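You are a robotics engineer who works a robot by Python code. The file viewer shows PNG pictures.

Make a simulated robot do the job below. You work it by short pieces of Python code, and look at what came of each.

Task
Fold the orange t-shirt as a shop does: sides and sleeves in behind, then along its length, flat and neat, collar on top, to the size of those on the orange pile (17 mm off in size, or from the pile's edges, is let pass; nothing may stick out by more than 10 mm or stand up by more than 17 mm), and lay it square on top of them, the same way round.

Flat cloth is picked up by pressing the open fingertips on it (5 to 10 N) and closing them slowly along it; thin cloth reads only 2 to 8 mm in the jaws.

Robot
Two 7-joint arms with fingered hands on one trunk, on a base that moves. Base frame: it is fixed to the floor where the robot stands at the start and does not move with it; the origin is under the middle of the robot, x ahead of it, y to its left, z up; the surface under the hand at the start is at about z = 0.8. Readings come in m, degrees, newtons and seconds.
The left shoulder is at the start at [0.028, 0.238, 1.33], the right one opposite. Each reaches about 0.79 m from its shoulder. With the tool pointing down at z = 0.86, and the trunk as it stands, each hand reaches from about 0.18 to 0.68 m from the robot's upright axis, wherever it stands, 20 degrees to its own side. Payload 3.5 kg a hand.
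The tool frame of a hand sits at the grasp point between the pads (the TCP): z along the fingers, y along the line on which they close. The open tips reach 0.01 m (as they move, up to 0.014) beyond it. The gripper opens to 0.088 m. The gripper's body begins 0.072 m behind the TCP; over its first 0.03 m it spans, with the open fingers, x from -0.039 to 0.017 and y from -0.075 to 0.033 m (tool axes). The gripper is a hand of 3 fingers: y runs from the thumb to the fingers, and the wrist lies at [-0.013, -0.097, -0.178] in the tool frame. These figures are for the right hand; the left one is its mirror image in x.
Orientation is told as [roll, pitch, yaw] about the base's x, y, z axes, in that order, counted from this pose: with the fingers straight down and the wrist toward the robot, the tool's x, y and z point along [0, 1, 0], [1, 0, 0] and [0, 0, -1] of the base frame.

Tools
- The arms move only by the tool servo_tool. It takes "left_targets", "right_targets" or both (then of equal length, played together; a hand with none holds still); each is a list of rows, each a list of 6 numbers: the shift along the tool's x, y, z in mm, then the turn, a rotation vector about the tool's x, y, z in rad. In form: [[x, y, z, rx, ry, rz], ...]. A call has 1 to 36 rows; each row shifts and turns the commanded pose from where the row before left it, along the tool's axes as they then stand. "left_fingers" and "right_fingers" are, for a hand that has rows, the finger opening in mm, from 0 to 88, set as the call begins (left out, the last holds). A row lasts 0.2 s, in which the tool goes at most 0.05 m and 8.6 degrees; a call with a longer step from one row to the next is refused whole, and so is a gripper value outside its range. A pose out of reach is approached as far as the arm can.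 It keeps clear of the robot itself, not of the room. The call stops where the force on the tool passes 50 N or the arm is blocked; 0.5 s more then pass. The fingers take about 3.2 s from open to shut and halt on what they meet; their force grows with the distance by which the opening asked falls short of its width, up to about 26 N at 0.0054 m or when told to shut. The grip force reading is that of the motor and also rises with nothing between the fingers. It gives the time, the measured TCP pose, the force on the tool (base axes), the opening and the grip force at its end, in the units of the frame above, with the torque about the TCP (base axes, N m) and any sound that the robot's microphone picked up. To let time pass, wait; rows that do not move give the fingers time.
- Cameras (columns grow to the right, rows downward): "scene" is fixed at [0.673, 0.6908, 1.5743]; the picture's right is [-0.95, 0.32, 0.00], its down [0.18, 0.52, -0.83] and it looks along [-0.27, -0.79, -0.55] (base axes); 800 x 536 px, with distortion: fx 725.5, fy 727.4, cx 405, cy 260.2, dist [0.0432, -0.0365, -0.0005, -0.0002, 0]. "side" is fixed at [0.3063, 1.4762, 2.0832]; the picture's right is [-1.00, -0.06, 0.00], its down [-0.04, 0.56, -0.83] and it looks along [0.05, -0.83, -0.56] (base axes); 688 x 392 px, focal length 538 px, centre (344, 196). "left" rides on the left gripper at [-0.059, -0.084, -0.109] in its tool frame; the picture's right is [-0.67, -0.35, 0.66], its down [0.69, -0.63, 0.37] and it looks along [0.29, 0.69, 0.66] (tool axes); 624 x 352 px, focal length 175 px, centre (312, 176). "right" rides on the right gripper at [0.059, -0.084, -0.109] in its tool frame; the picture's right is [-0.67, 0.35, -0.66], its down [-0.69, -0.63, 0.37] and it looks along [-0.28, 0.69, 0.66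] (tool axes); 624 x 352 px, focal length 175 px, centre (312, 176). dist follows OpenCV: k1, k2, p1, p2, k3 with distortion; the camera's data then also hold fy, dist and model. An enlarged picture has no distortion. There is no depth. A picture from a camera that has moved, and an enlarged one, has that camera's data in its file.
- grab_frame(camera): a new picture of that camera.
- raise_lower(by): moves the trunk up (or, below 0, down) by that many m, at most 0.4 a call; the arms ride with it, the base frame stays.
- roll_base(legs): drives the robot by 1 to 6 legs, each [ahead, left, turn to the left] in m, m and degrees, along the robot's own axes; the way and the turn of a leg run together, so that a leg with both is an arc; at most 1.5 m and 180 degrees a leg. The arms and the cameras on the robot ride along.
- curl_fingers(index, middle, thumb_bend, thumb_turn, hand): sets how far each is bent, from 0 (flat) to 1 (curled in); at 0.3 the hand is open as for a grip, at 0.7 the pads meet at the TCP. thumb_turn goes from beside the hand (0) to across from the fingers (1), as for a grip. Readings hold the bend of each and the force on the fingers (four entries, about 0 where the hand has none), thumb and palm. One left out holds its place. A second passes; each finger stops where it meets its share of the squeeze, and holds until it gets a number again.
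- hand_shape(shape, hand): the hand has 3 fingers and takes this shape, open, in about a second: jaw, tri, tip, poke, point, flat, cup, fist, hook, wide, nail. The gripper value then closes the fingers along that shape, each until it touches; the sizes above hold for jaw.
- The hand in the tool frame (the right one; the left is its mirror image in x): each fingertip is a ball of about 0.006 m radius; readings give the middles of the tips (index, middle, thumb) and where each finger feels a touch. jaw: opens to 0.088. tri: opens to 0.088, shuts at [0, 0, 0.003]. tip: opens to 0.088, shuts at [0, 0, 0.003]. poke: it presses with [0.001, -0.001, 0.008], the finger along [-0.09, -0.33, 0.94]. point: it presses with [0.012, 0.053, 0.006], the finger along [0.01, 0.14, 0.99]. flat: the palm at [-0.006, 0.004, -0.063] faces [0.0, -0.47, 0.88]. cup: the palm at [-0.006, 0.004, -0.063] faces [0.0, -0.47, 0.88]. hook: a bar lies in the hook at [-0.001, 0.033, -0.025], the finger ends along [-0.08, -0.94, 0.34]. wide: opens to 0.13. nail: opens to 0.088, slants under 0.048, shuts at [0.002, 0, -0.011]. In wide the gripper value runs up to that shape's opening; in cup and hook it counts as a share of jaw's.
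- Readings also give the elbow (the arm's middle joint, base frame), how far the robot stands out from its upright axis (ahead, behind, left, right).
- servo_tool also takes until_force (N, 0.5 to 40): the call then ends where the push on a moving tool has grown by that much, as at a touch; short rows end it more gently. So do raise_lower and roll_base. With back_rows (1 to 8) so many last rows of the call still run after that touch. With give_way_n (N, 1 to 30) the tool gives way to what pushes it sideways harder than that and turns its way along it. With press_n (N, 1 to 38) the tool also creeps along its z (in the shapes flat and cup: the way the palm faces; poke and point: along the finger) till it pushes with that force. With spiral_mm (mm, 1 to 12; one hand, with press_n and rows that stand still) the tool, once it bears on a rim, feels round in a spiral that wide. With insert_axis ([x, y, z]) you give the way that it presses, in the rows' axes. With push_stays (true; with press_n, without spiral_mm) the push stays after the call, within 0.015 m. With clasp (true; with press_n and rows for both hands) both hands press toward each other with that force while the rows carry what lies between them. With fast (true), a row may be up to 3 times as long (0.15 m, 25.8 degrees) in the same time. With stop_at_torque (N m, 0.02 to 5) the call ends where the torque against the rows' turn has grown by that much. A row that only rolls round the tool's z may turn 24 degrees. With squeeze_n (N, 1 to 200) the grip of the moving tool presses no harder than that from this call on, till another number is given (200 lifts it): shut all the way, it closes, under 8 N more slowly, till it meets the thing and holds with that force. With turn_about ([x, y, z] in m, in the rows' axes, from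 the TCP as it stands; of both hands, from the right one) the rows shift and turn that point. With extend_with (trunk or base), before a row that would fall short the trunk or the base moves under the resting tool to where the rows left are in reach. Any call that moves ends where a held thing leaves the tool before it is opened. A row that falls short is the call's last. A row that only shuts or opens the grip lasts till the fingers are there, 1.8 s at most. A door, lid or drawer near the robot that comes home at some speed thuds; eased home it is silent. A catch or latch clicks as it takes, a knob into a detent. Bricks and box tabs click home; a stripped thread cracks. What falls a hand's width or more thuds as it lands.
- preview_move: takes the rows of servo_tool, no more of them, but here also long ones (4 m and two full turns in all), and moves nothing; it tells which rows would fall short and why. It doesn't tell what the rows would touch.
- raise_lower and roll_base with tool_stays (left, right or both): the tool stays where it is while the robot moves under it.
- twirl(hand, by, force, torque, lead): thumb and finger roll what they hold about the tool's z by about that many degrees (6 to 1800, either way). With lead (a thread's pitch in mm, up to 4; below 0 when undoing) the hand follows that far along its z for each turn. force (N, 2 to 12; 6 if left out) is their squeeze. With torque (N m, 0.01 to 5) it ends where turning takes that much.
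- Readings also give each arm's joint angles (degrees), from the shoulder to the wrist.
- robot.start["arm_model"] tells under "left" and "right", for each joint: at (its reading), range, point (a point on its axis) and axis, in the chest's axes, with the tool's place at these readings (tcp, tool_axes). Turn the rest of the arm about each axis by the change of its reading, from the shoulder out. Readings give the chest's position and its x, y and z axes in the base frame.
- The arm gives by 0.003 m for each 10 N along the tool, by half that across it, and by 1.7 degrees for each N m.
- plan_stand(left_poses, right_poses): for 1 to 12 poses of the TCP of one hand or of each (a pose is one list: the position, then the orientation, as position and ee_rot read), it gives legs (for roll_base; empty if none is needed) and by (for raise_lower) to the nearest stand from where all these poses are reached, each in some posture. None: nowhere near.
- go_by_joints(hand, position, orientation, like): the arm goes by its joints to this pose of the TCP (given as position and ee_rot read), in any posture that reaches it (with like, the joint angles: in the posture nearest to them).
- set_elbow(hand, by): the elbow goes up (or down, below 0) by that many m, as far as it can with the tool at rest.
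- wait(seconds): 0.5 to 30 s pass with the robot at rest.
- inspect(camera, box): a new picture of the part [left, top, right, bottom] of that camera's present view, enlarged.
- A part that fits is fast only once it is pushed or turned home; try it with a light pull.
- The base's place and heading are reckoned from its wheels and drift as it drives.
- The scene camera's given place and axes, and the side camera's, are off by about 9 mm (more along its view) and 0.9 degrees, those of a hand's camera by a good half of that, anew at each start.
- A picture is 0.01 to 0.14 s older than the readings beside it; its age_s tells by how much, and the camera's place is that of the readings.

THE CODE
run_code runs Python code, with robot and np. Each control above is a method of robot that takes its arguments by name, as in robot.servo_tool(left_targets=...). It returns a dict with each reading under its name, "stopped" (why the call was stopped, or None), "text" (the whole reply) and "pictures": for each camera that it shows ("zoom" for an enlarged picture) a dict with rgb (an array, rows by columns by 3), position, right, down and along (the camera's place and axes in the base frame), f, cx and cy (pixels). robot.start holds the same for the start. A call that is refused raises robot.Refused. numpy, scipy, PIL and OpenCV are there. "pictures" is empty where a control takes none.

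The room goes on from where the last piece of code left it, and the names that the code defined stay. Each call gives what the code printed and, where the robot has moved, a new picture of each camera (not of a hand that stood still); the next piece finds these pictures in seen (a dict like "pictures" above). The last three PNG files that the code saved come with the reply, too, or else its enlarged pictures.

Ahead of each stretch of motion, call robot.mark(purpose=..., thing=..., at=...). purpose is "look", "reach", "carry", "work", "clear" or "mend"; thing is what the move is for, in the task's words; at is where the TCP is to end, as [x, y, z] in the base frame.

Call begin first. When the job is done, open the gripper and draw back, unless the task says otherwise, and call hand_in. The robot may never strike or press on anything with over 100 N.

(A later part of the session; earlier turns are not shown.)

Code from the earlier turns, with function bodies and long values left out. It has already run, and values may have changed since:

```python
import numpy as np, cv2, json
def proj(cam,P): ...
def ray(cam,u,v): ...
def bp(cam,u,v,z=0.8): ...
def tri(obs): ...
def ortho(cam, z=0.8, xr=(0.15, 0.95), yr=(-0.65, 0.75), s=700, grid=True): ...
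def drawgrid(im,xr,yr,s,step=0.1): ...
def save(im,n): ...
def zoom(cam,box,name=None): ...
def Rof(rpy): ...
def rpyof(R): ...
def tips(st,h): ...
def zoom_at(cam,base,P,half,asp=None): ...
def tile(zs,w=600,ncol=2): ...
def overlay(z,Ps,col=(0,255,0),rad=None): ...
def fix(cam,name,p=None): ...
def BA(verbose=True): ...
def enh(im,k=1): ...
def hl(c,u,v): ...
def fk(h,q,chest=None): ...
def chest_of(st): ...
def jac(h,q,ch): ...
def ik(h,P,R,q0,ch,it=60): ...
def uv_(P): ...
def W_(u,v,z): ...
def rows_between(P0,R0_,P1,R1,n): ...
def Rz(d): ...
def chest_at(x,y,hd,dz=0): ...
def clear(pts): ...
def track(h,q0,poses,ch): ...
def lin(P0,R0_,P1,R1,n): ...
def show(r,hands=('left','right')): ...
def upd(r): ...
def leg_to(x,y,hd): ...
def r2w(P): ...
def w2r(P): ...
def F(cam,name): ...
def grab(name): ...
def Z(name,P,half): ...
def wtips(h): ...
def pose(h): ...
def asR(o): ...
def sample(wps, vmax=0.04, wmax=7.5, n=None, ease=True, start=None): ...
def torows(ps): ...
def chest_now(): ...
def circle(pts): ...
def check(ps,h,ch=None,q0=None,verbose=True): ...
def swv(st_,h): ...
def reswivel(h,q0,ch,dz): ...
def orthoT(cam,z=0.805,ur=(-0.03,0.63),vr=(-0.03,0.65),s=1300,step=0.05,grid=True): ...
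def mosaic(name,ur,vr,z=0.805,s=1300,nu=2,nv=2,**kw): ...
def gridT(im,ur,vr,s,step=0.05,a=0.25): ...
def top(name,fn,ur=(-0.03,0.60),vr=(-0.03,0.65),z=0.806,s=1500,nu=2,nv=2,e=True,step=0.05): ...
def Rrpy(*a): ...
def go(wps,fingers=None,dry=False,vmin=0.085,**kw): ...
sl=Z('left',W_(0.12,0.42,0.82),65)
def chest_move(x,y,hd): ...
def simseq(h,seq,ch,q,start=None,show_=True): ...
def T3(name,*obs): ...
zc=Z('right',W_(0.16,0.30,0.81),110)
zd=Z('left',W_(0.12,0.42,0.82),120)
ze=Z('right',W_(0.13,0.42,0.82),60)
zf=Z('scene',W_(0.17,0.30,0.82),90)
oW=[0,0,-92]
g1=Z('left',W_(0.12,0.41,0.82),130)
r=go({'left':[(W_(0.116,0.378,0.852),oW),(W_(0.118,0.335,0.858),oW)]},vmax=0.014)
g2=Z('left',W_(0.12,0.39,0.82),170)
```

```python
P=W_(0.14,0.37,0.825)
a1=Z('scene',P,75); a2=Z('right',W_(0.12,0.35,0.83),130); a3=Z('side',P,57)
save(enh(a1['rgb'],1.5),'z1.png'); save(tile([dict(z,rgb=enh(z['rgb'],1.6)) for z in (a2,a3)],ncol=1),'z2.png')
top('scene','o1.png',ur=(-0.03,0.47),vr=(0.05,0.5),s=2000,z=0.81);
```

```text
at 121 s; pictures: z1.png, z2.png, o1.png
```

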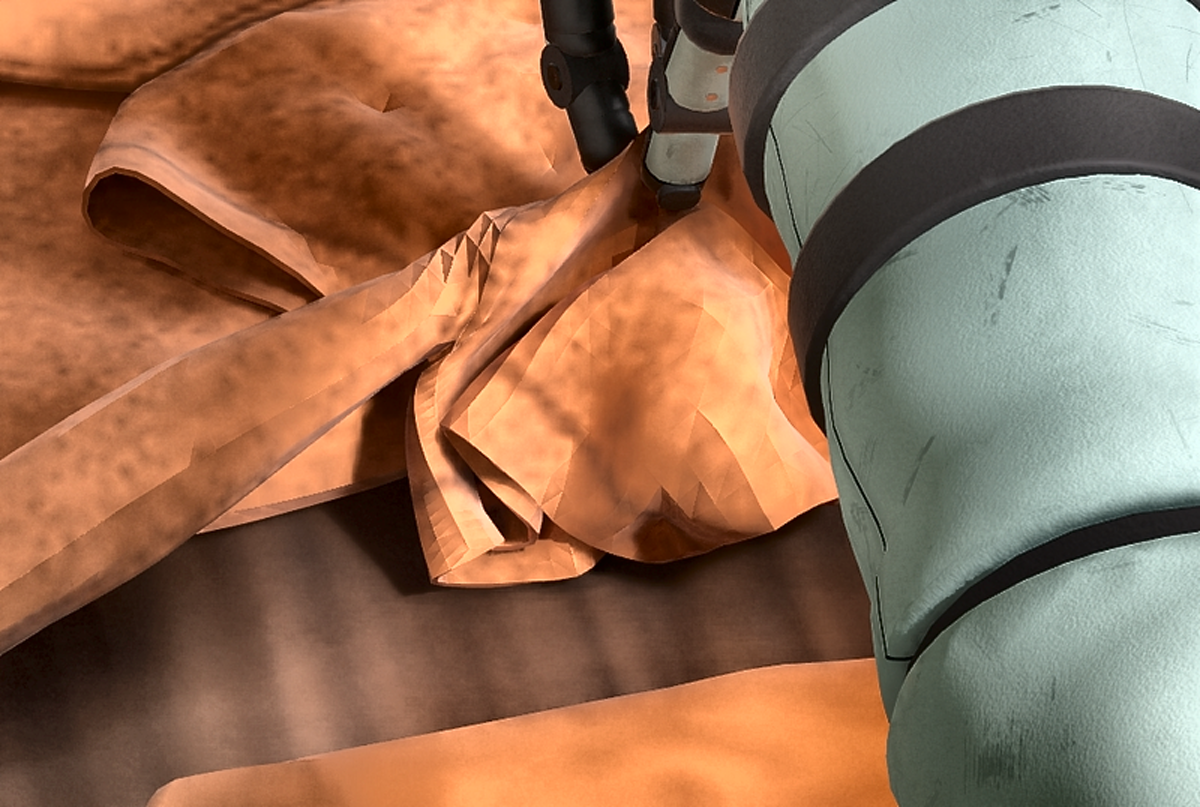

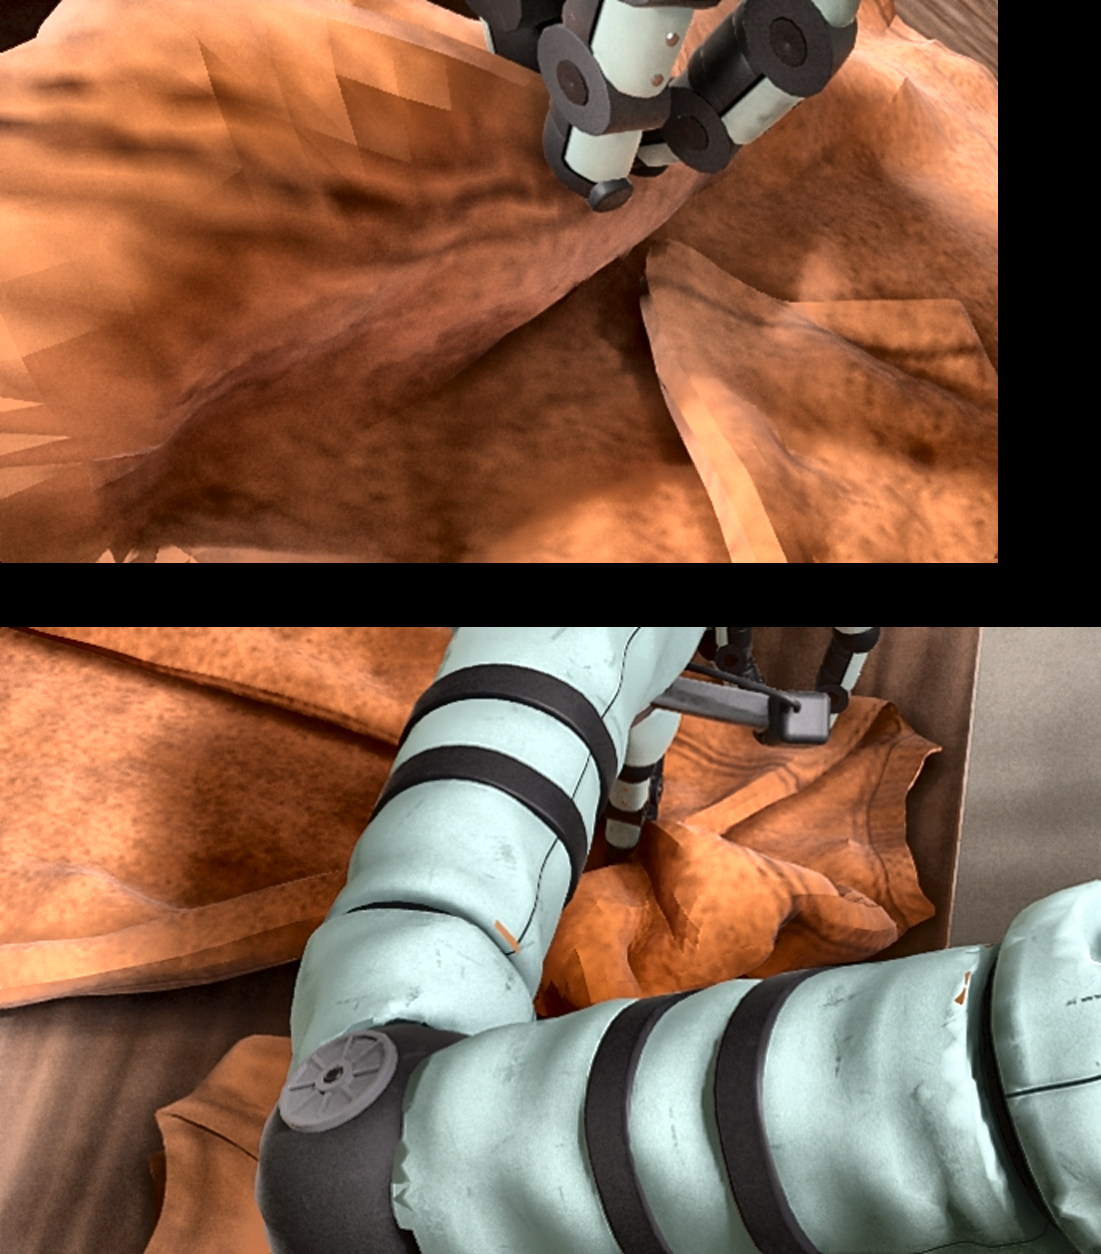

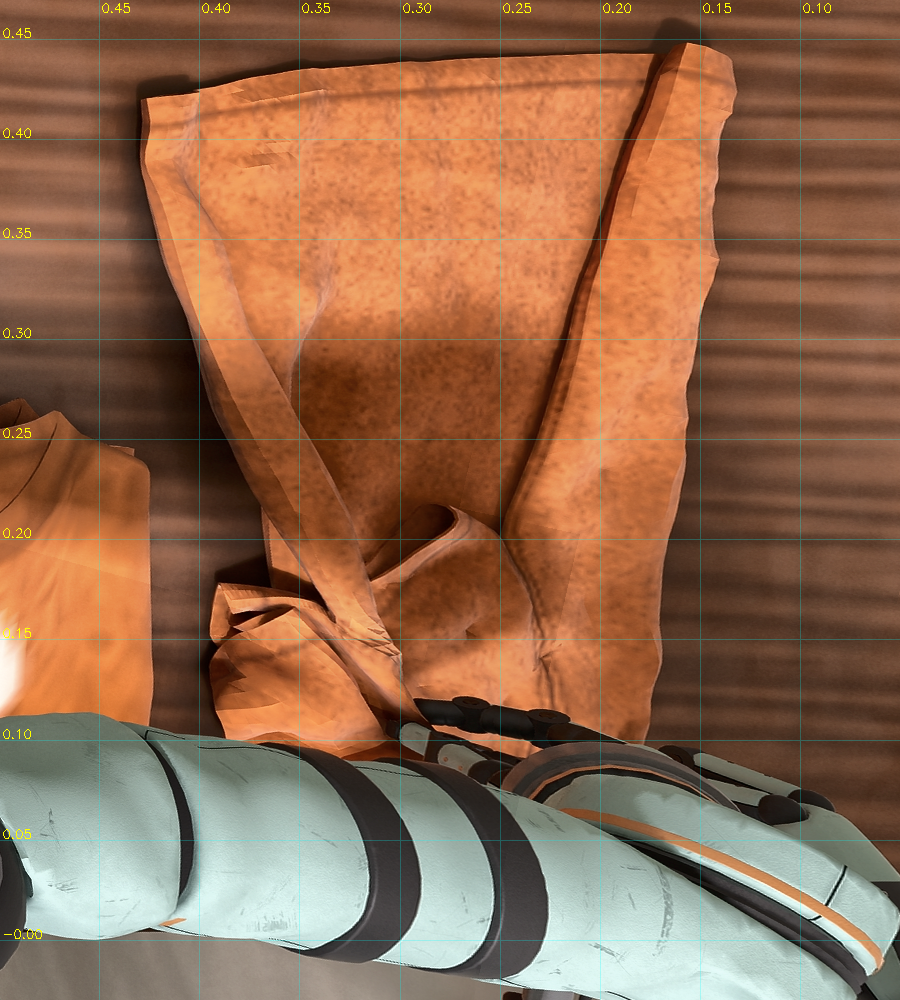

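```python
r=go({'left':[(W_(0.120,0.315,0.85),oW),(W_(0.122,0.305,0.832),oW)]},vmax=0.012)
r=upd(robot.servo_tool(left_targets=[[0]*6],left_fingers=34))
robot.mark(purpose='reach',thing='orange t-shirt, left-hand cuff',at=list(W_(0.13,0.385,0.815)))
r=go({'left':[(W_(0.122,0.308,0.865),oW),(W_(0.135,0.375,0.885),oW)]},vmax=0.02,fingers={'left':38})
P=W_(0.12,0.36,0.82)
g1=Z('left',P,130); a1=Z('scene',P,75); a2=Z('right',P,130)
save(tile([dict(z,rgb=enh(z['rgb'],1.7)) for z in (g1,a2)],ncol=1),'z1.png'); save(enh(a1['rgb'],1.4),'z2.png')
```

```text
t 123.1 stopped None base [0.0017, 0.2193, -18.2] chest [0.0092, 0.2174, 1.1705]
left [0.3377, -0.07, 0.8319] [-0.1, 0.0, -92.3] F [0.1, 0.4, 2.0] w 0.0 g 25.8 ff [0.0, 0.0, 0.0, 0.1, 0.1, 0.1] q [65.9, 9.5, -68.0, 82.1, 70.1, -64.0, 25.4] el [0.373, 0.315, 1.02] el_v 0.692
   left joints allow a turn about the tool's z of : [70.0, -80.0]
   stops so far : 1
t 126.2 stopped None base [0.0017, 0.2193, -18.2] chest [0.009, 0.2179, 1.1714]
left [0.3564, -0.0024, 0.8853] [0.0, 0.1, -91.7] F [-0.3, -2.3, -0.2] w 0.038 g 0.1 ff [0.0, 0.0, 0.0, 0.0, 0.0, 0.1] q [65.6, 23.5, -63.8, 100.8, 76.4, -72.2, 31.5] el [0.404, 0.38, 1.04] el_v 0.76
   left joints allow a turn about the tool's z of : [130.0, -90.0]
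   stops so far : 1
at 126 s; pictures: scene, left, side, z1.png, z2.png
```

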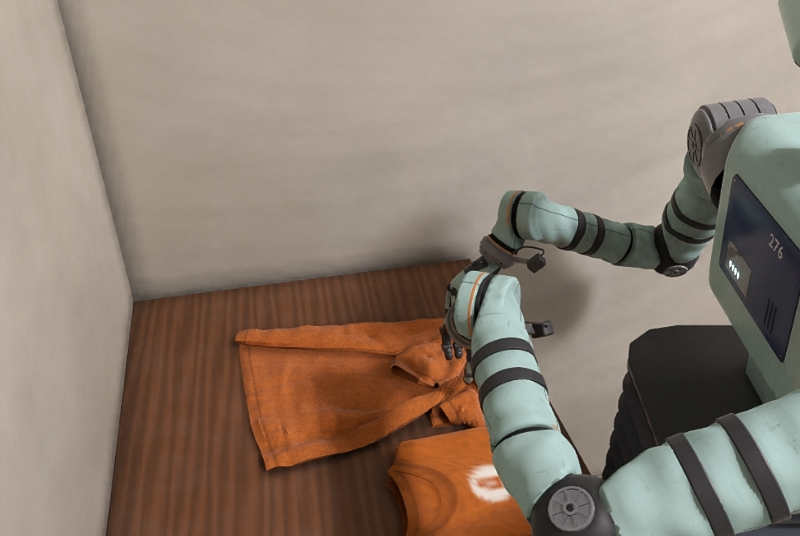

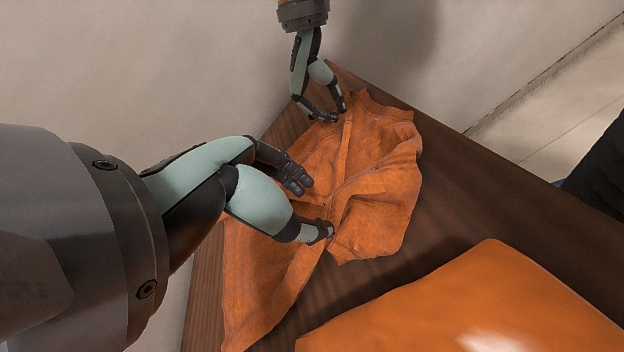

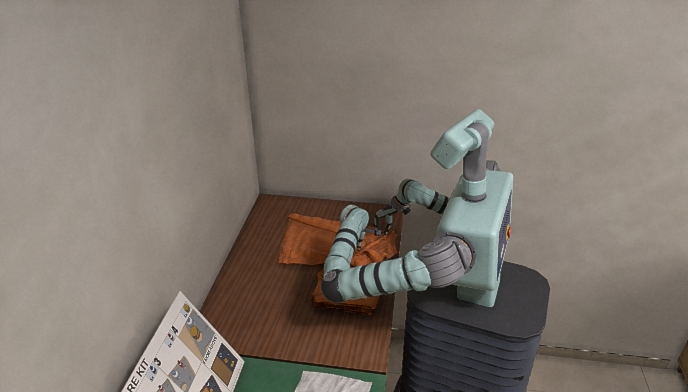

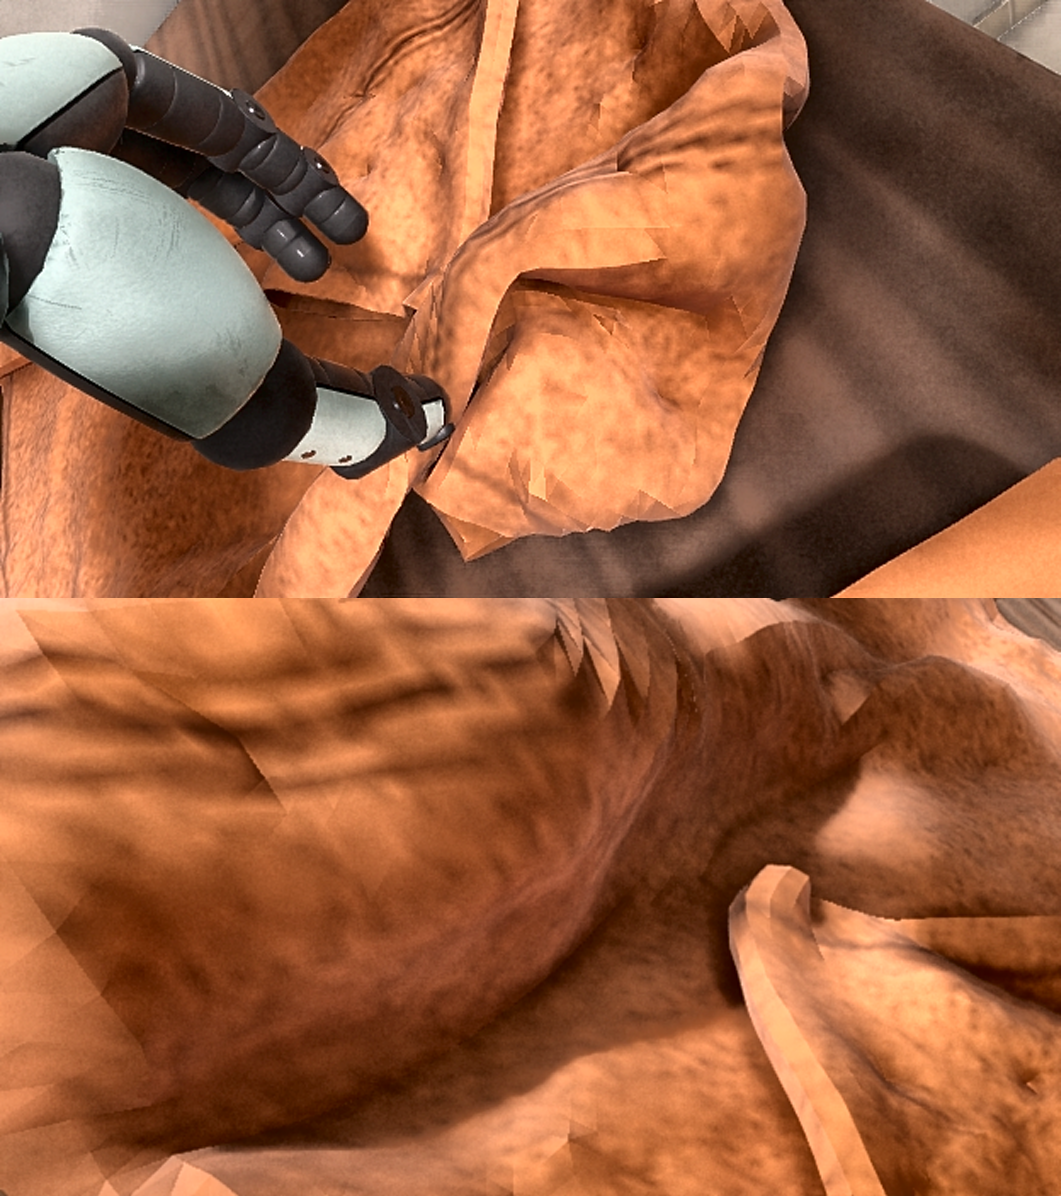

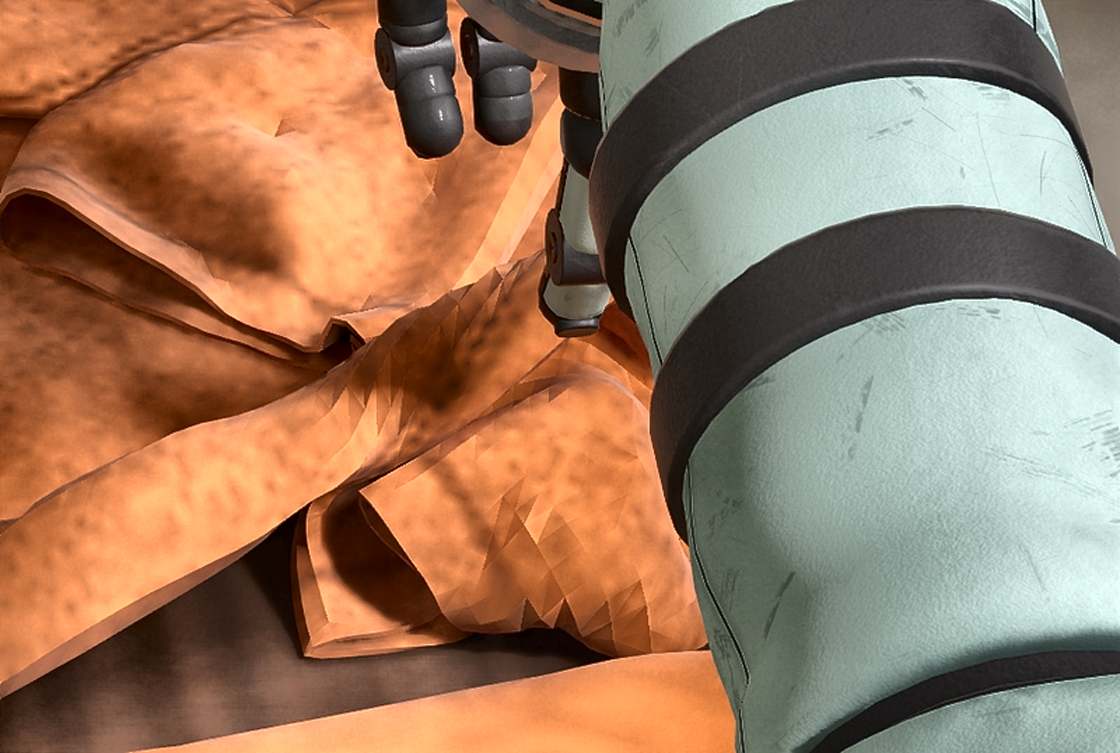

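```python
T3('tip',(g1,467,560,1.7),(a1,304,656,1.4))
T3('lip',(g1,412,490,1.7),(a1,360,490,1.4))
T3('dent',(g1,585,530,1.7),(a1,527,602,1.4))
T3('valley',(g1,517,278,1.7),(a1,565,340,1.4))
for p in [(720,490),(690,515),(750,380),(805,215),(808,70)]: print(p,uv_(bp(g1,p[0]/1.7,p[1]/1.7,0.81)),uv_(bp(g1,p[0]/1.7,p[1]/1.7,0.825)))
top('left','o1.png',ur=(-0.01,0.27),vr=(0.16,0.5),s=3200,z=0.815,step=0.02);
```

```text
tip [0.184 0.4  ] z 0.7986 [0.001 0.001]
lip [0.171 0.389] z 0.8312 [0.001 0.001]
dent [0.142 0.413] z 0.8149 [0.002 0.002]
valley [0.119 0.354] z 0.8252 [0. 0.]
(720, 490) [0.109 0.421] [0.106 0.424]
(690, 515) [0.118 0.422] [0.114 0.425]
(750, 380) [0.089 0.405] [0.087 0.41 ]
(805, 215) [0.054 0.381] [0.056 0.388]
(808, 70) [0.028 0.351] [0.032 0.36 ]
at 126 s; pictures: o1.png
```

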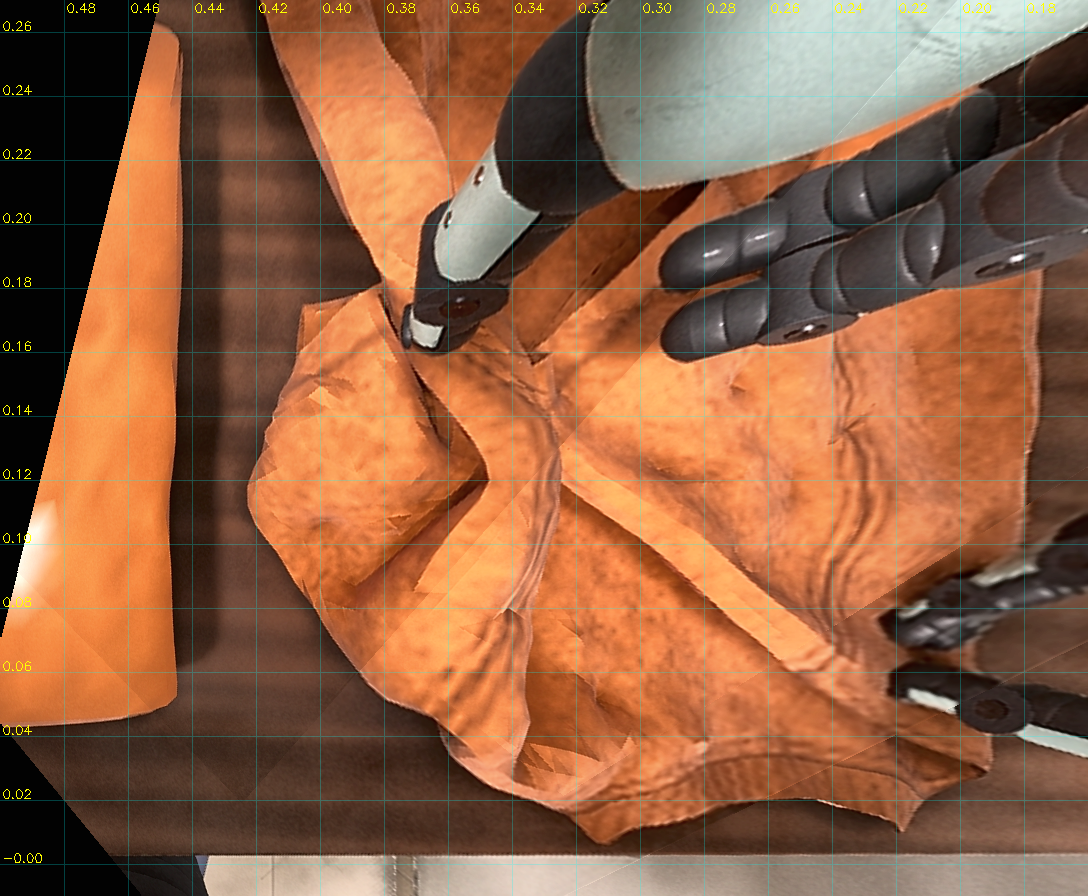

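```python
oC=[0,6,-115]
Pc=W_(0.134,0.405,0.817)
tp=np.array([[-0.005,0.022,0.003],[0.009,0.022,0.003],[0,-0.022,0.003]]); print(uv_(Pc+tp@Rof(oC).T),(Pc+tp@Rof(oC).T)[:,2])
wp={'left':[(W_(0.134,0.403,0.852),oC),(Pc,oC)]}
sp=go(wp,dry=True,vmax=0.016)
r=go(wp,vmax=0.016,fingers={'left':32})
g0=Z('left',Pc,130)
robot.mark(purpose='work',thing='orange t-shirt, fold the left-hand side and sleeve in',at=list(W_(0.15,0.25,0.84)))
r=upd(robot.servo_tool(left_targets=[[0]*6]*2,left_fingers=0)); show(r,['left'])
g1=Z('left',Pc,130)
save(tile([dict(z,rgb=enh(z['rgb'],1.5)) for z in (g0,g1)],ncol=1),'z1.png')
```

```text
[[0.122 0.386]
 [0.135 0.382]
 [0.142 0.426]] [0.812 0.812 0.816]
left rows 8 maxerr 0.0002 end q [ 63.  22. -67.  89.  92. -71.  -5.] elbow [0.395 0.38  1.024] min elbow v 0.758 worst-case v 0.441 swivel end -69
['every row is in reach', 'left fingertips at the last pose, as now bent (base frame): [[0.344, 0.008, 0.811], [0.357, 0.002, 0.811], [0.37, 0.052, 0.816]]']
t 128.3 stopped None base [0.0017, 0.2193, -18.2] chest [0.009, 0.218, 1.1714]
left [0.3586, 0.0277, 0.8168] [-0.1, 6.2, -115.3] F [0.3, -0.3, 2.4] w 0.0309 g 0.0 ff [0.1, 0.0, 0.0, 0.0, 0.0, 0.0] q [63.1, 22.4, -67.6, 89.6, 92.0, -71.3, -5.0] el [0.395, 0.38, 1.025] el_v 0.759
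   left joints allow a turn about the tool's z of : [100.0, -120.0]
   stops so far : 1
t 130.6 stopped None base [0.0017, 0.2193, -18.2] chest [0.009, 0.2179, 1.1714]
left [0.3587, 0.0278, 0.8168] [-0.1, 6.2, -115.2] F [0.3, -0.2, 1.9] w 0.0 g 26.2 ff [0.1, 0.0, 0.0, 0.1, 0.0, 0.0] q [63.1, 22.4, -67.6, 89.6, 91.9, -71.4, -5.0] el [0.395, 0.38, 1.025] el_v 0.759
   left_mean force : [0.22, -0.31, 2.04]
   right_mean force : [-0.41, -0.15, 1.41]
   left joints allow a turn about the tool's z of : [100.0, -120.0]
   stops so far : 1
at 131 s; pictures: scene, left, side, z1.png
```

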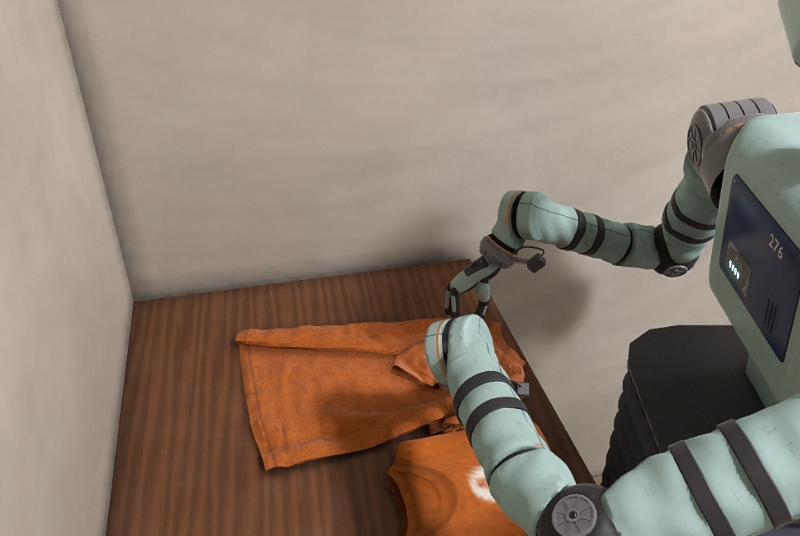

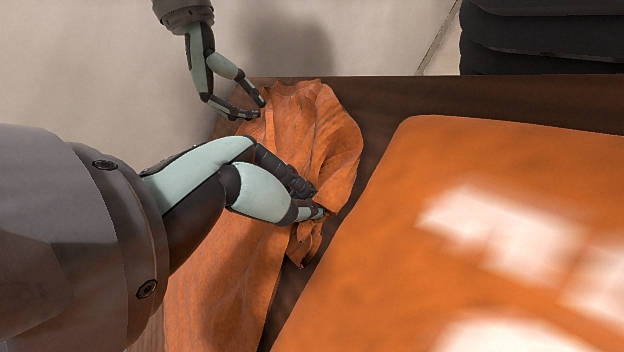

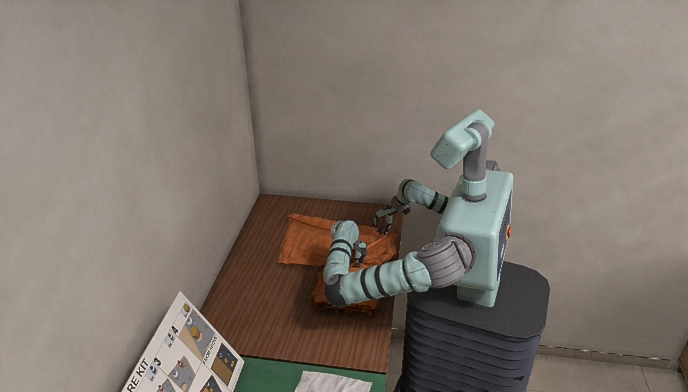

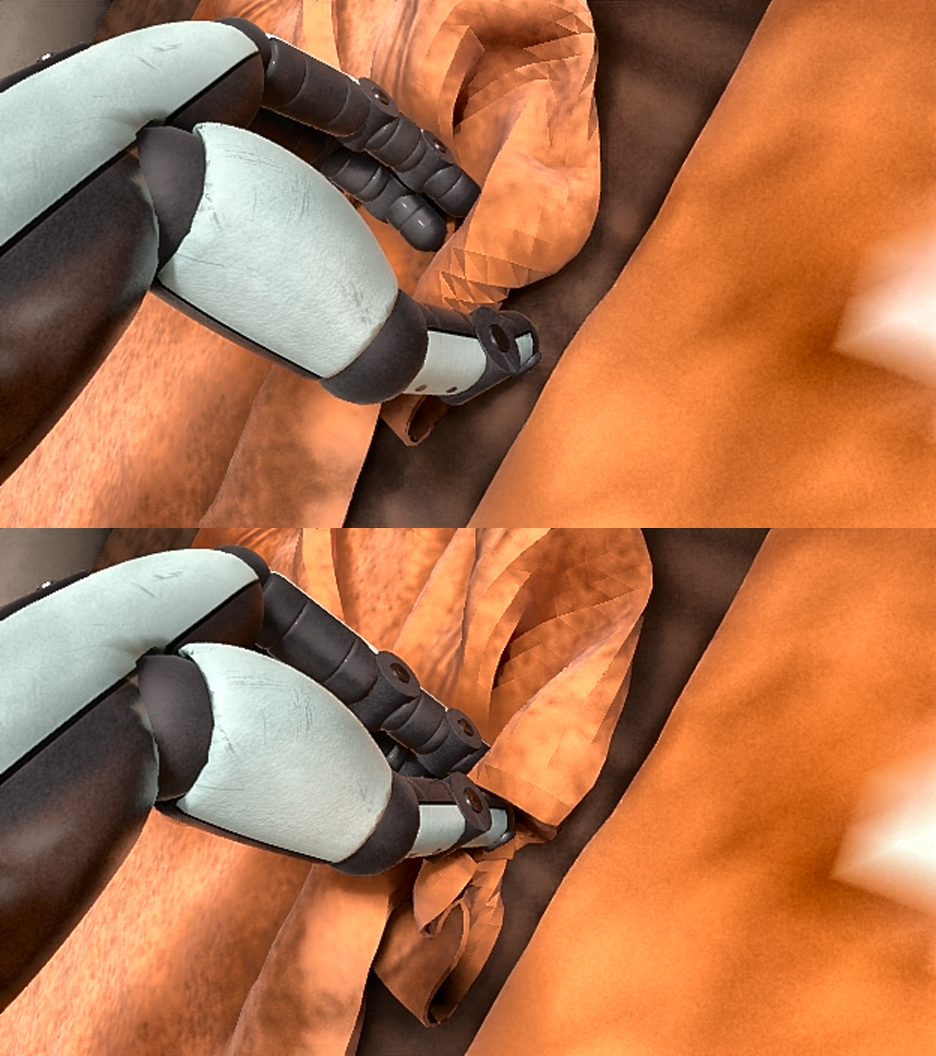

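```python
wp={'left':[(W_(0.137,0.395,0.865),[0,3,-108]),(W_(0.143,0.35,0.892),[0,0,-95]),(W_(0.15,0.29,0.872),[0,3,-82])]}
sp=go(wp,dry=True,vmax=0.016)
r=go(wp,vmax=0.016)
P=W_(0.14,0.33,0.825)
g1=Z('left',P,170); a1=Z('scene',P,90); a2=Z('right',P,150)
save(tile([dict(z,rgb=enh(z['rgb'],1.6)) for z in (g1,a2)],ncol=1),'z1.png'); save(enh(a1['rgb'],1.4),'z2.png')
```

```text
left rows 13 maxerr 0.0002 end q [ 73.   7. -66.  77.  72. -71.  38.] elbow [0.378 0.287 1.055] min elbow v 0.665 worst-case v 0.348 swivel end -67
['every row is in reach', 'left fingertips at the last pose, as now bent (base frame): [[0.36, -0.091, 0.868], [0.375, -0.087, 0.869], [0.364, -0.08, 0.869]]']
t 133.6 stopped None base [0.0017, 0.2193, -18.2] chest [0.009, 0.2173, 1.1714]
left [0.3649, -0.0883, 0.8717] [-0.1, 2.8, -82.1] F [0.1, 1.6, 2.6] w 0.0 g 26.1 ff [0.0, 0.0, 0.1, 0.0, 0.0, 0.0] q [73.3, 7.5, -66.4, 77.7, 72.4, -70.6, 38.3] el [0.379, 0.29, 1.055] el_v 0.668
   left joints allow a turn about the tool's z of : [60.0, -80.0]
   stops so far : 1
at 134 s; pictures: scene, left, side, z1.png, z2.png
```

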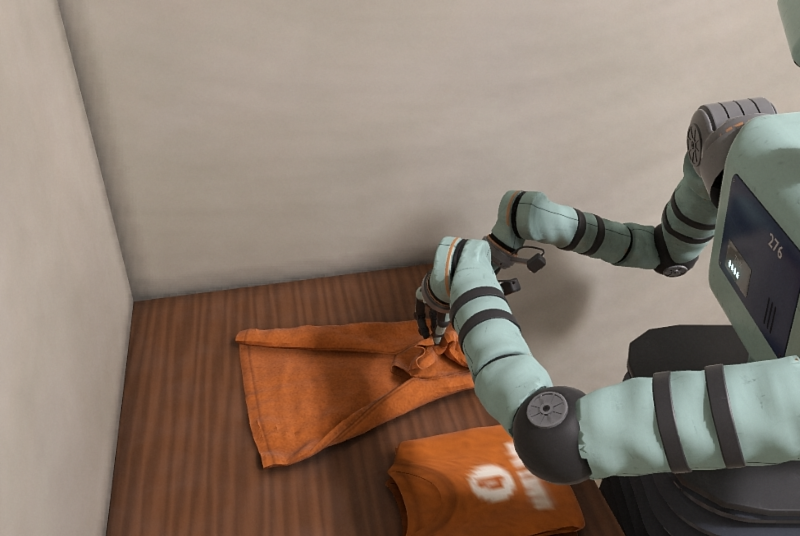

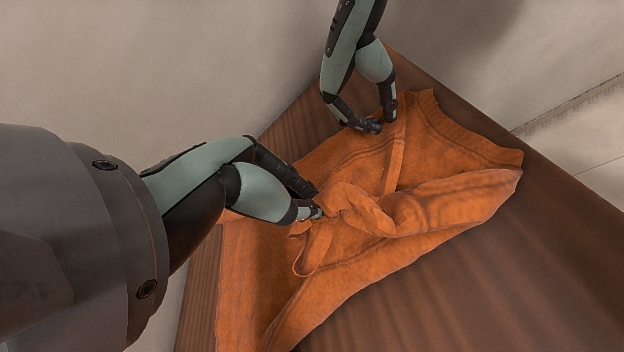

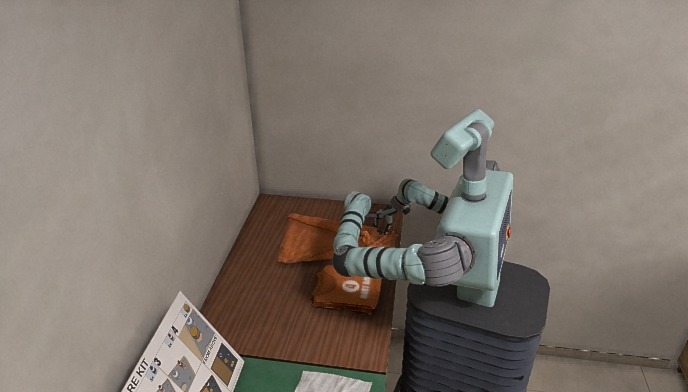

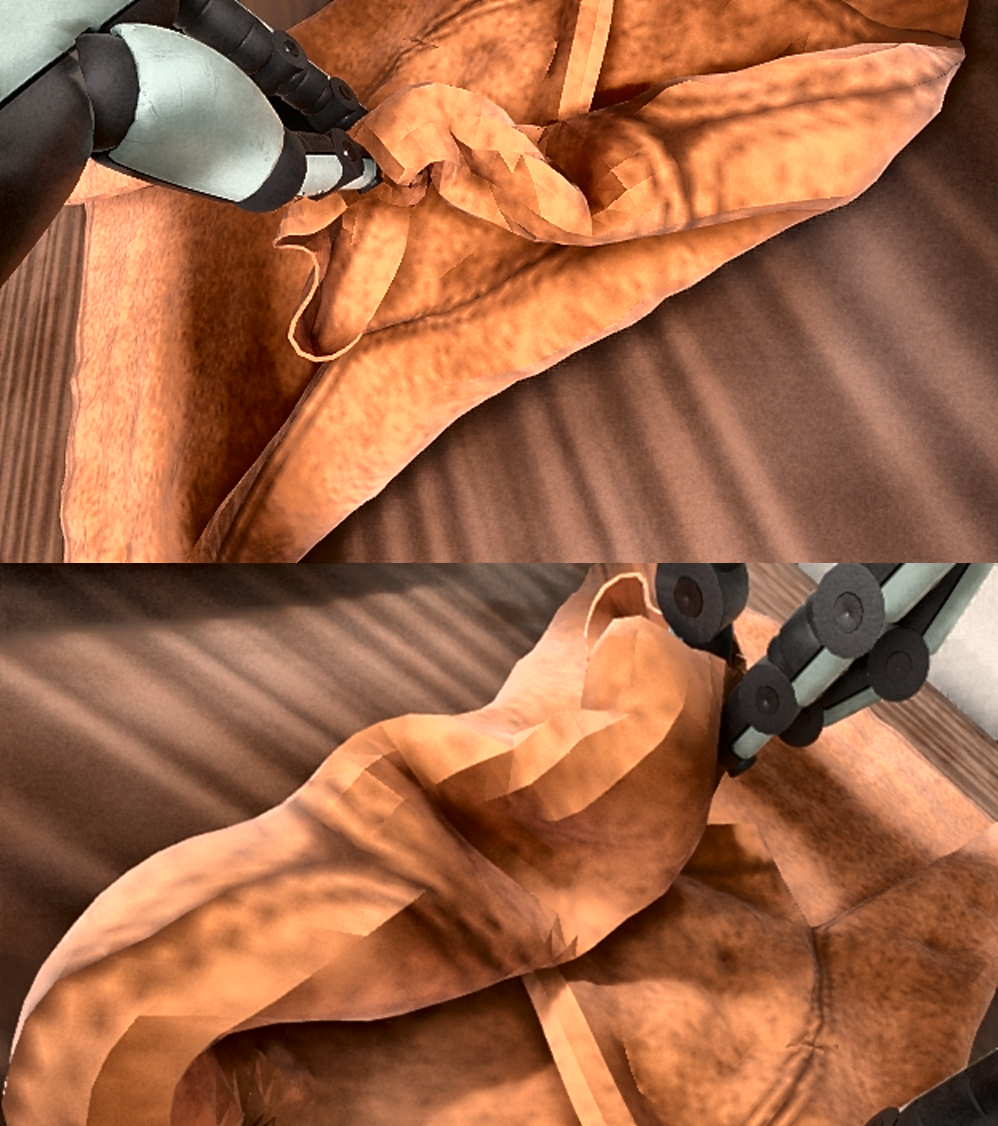

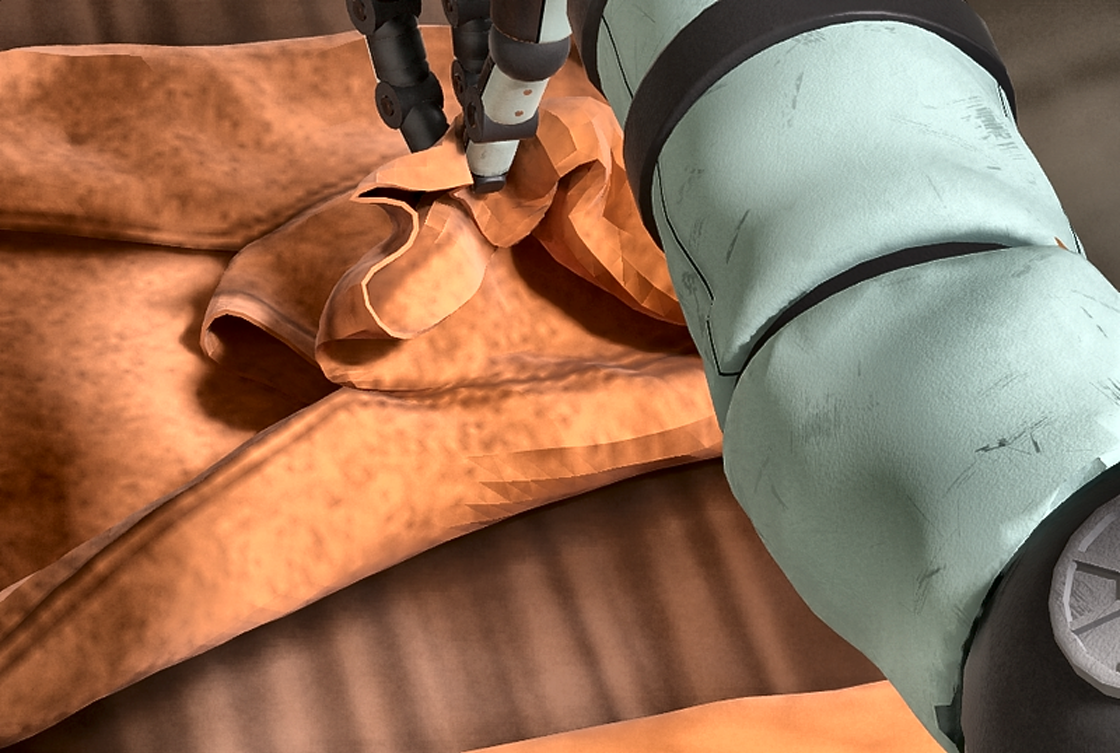

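```python
top('left','o1.png',ur=(-0.01,0.30),vr=(0.14,0.46),s=3200,z=0.808,step=0.02);
```

```text
at 134 s; pictures: o1.png
```

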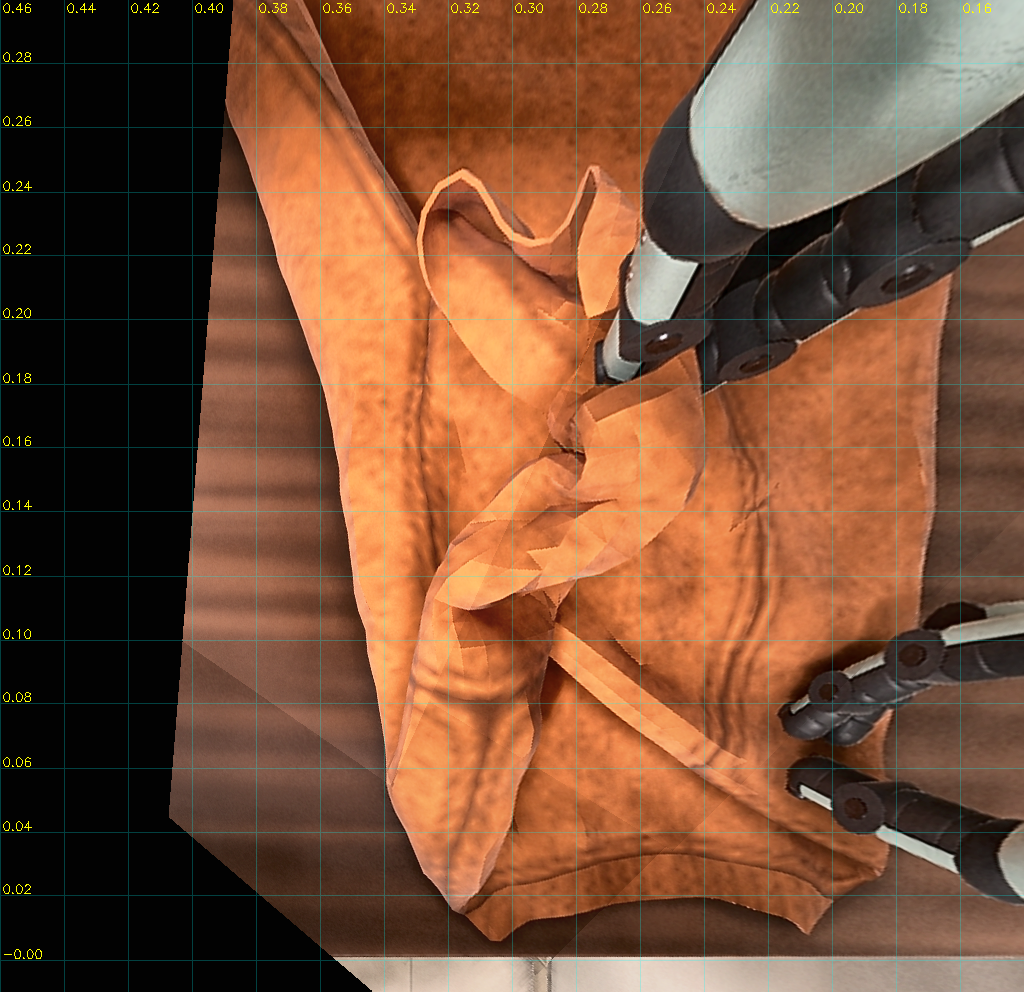

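```python
wp={'left':[(W_(0.14,0.27,0.855),[0,-4,-86]),(W_(0.133,0.256,0.836),[0,-10,-90])]}
sp=go(wp,dry=True,vmax=0.012)
r=go(wp,vmax=0.012)
top('left','o1.png',ur=(-0.01,0.30),vr=(0.14,0.46),s=3200,z=0.808,step=0.02);
P=W_(0.12,0.29,0.825); a2=Z('right',P,150); save(enh(a2['rgb'],1.6),'z1.png')
```

```text
left rows 7 maxerr 0.0001 end q [ 66.   4. -67.  73.  63. -49.  20.] elbow [0.357 0.292 1.017] min elbow v 0.666 worst-case v 0.343 swivel end -62
['every row is in reach', 'left fingertips at the last pose, as now bent (base frame): [[0.339, -0.124, 0.833], [0.354, -0.123, 0.834], [0.345, -0.114, 0.832]]']
t 135.5 stopped None base [0.0017, 0.2193, -18.2] chest [0.0089, 0.2175, 1.1714]
left [0.3439, -0.1202, 0.8365] [0.3, -9.7, -89.8] F [0.1, 0.9, 3.4] w 0.0 g 25.8 ff [0.0, 0.1, 0.0, 0.0, 0.1, 0.0] q [65.7, 4.7, -67.6, 74.0, 61.9, -50.0, 21.9] el [0.358, 0.294, 1.017] el_v 0.67
   left joints allow a turn about the tool's z of : [60.0, -60.0]
   stops so far : 1
at 135 s; pictures: scene, left, side, o1.png, z1.png
```

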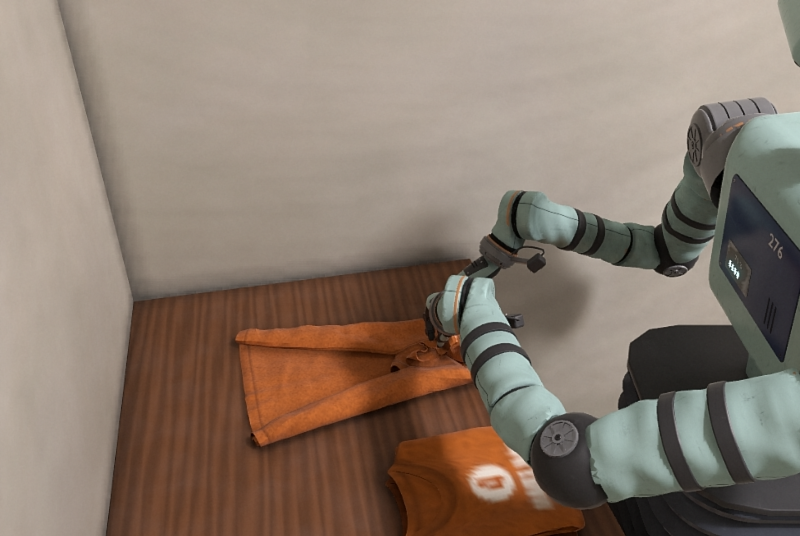

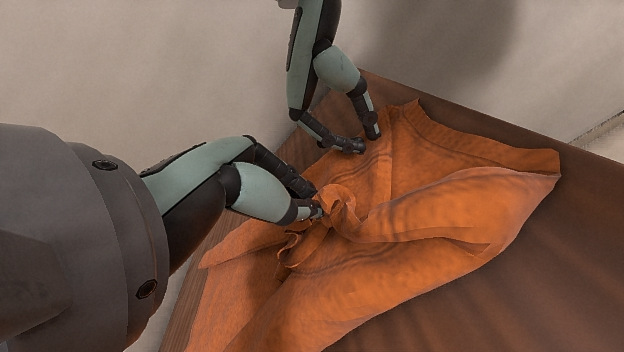

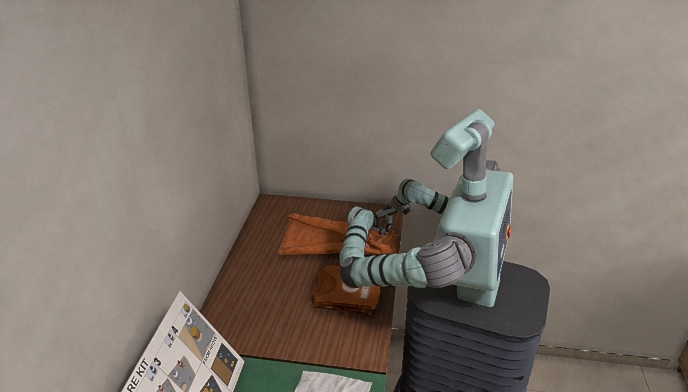

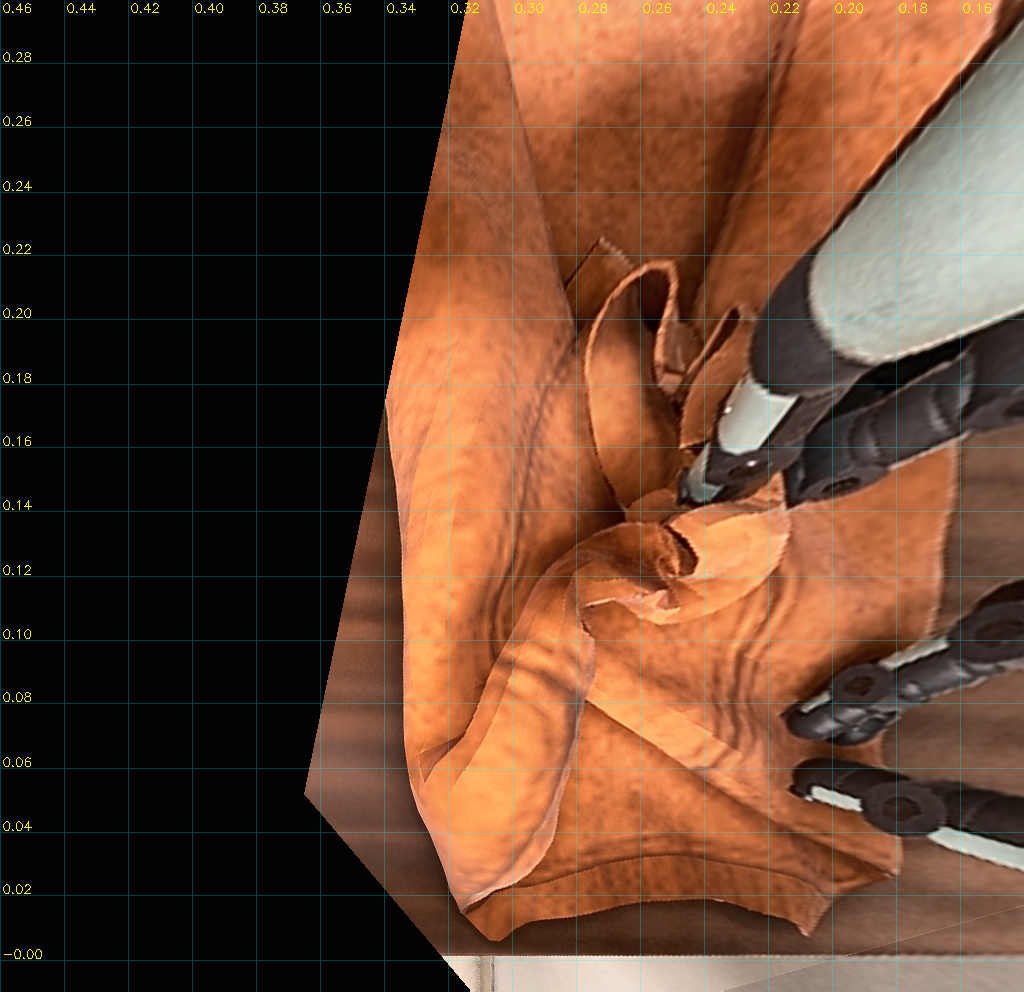

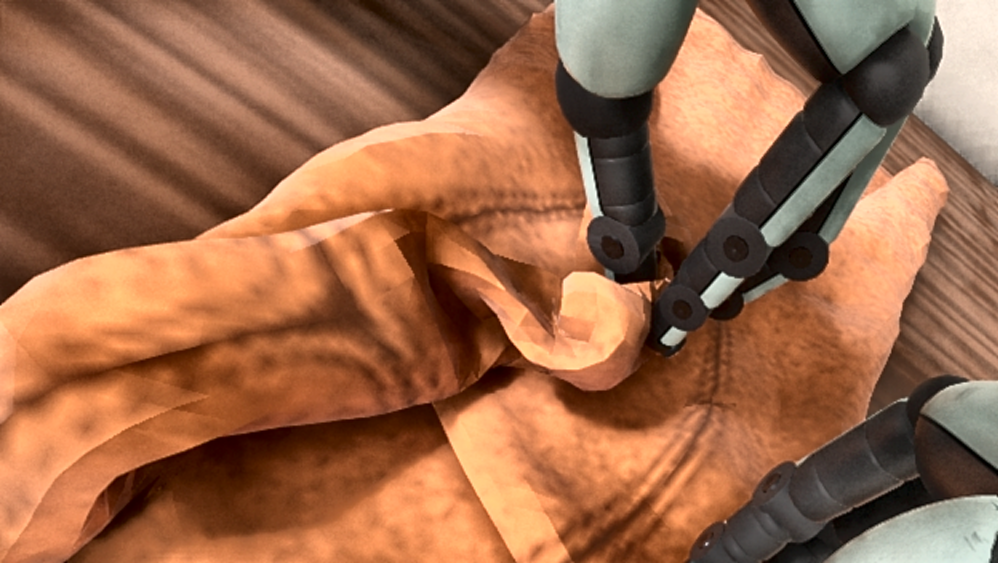

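```python
r=go({'left':[(W_(0.135,0.263,0.834),[0,-8,-90])]},n=2,ease=False)
r=upd(robot.servo_tool(left_targets=[[0]*6],left_fingers=40))
r=go({'left':[(W_(0.138,0.265,0.865),[0,-8,-90]),(W_(0.165,0.295,0.905),[0,-5,-88])]},vmax=0.02)
top('left','o1.png',ur=(-0.01,0.30),vr=(0.14,0.46),s=3200,z=0.815,step=0.02);
P=W_(0.12,0.28,0.82); a2=Z('right',P,150); a1=Z('scene',P,80); save(enh(a2['rgb'],1.7),'z1.png'); save(enh(a1['rgb'],1.4),'z2.png')
```

```text
t 136.3 stopped None base [0.0017, 0.2193, -18.2] chest [0.0089, 0.2174, 1.1714]
left [0.3478, -0.1133, 0.8345] [-0.3, -8.3, -90.2] F [-0.2, -0.4, 1.7] w 0.0 g 26.6 ff [0.0, 0.0, 0.1, 0.0, 0.0, 0.0] q [66.2, 5.6, -67.7, 73.9, 65.0, -51.0, 20.5] el [0.362, 0.297, 1.02] el_v 0.673
   left joints allow a turn about the tool's z of : [60.0, -60.0]
   stops so far : 1
t 139.4 stopped None base [0.0017, 0.2193, -18.2] chest [0.0091, 0.2176, 1.1714]
left [0.3793, -0.0846, 0.9055] [0.0, -5.1, -87.9] F [-0.3, -1.9, 1.1] w 0.0403 g 0.1 ff [0.1, 0.0, 0.1, 0.1, 0.0, 0.0] q [72.6, 13.4, -63.6, 83.4, 74.2, -63.4, 28.4] el [0.395, 0.317, 1.06] el_v 0.696
   left joints allow a turn about the tool's z of : [70.0, -90.0]
   stops so far : 1
at 139 s; pictures: scene, left, side, o1.png, z1.png, z2.png
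```

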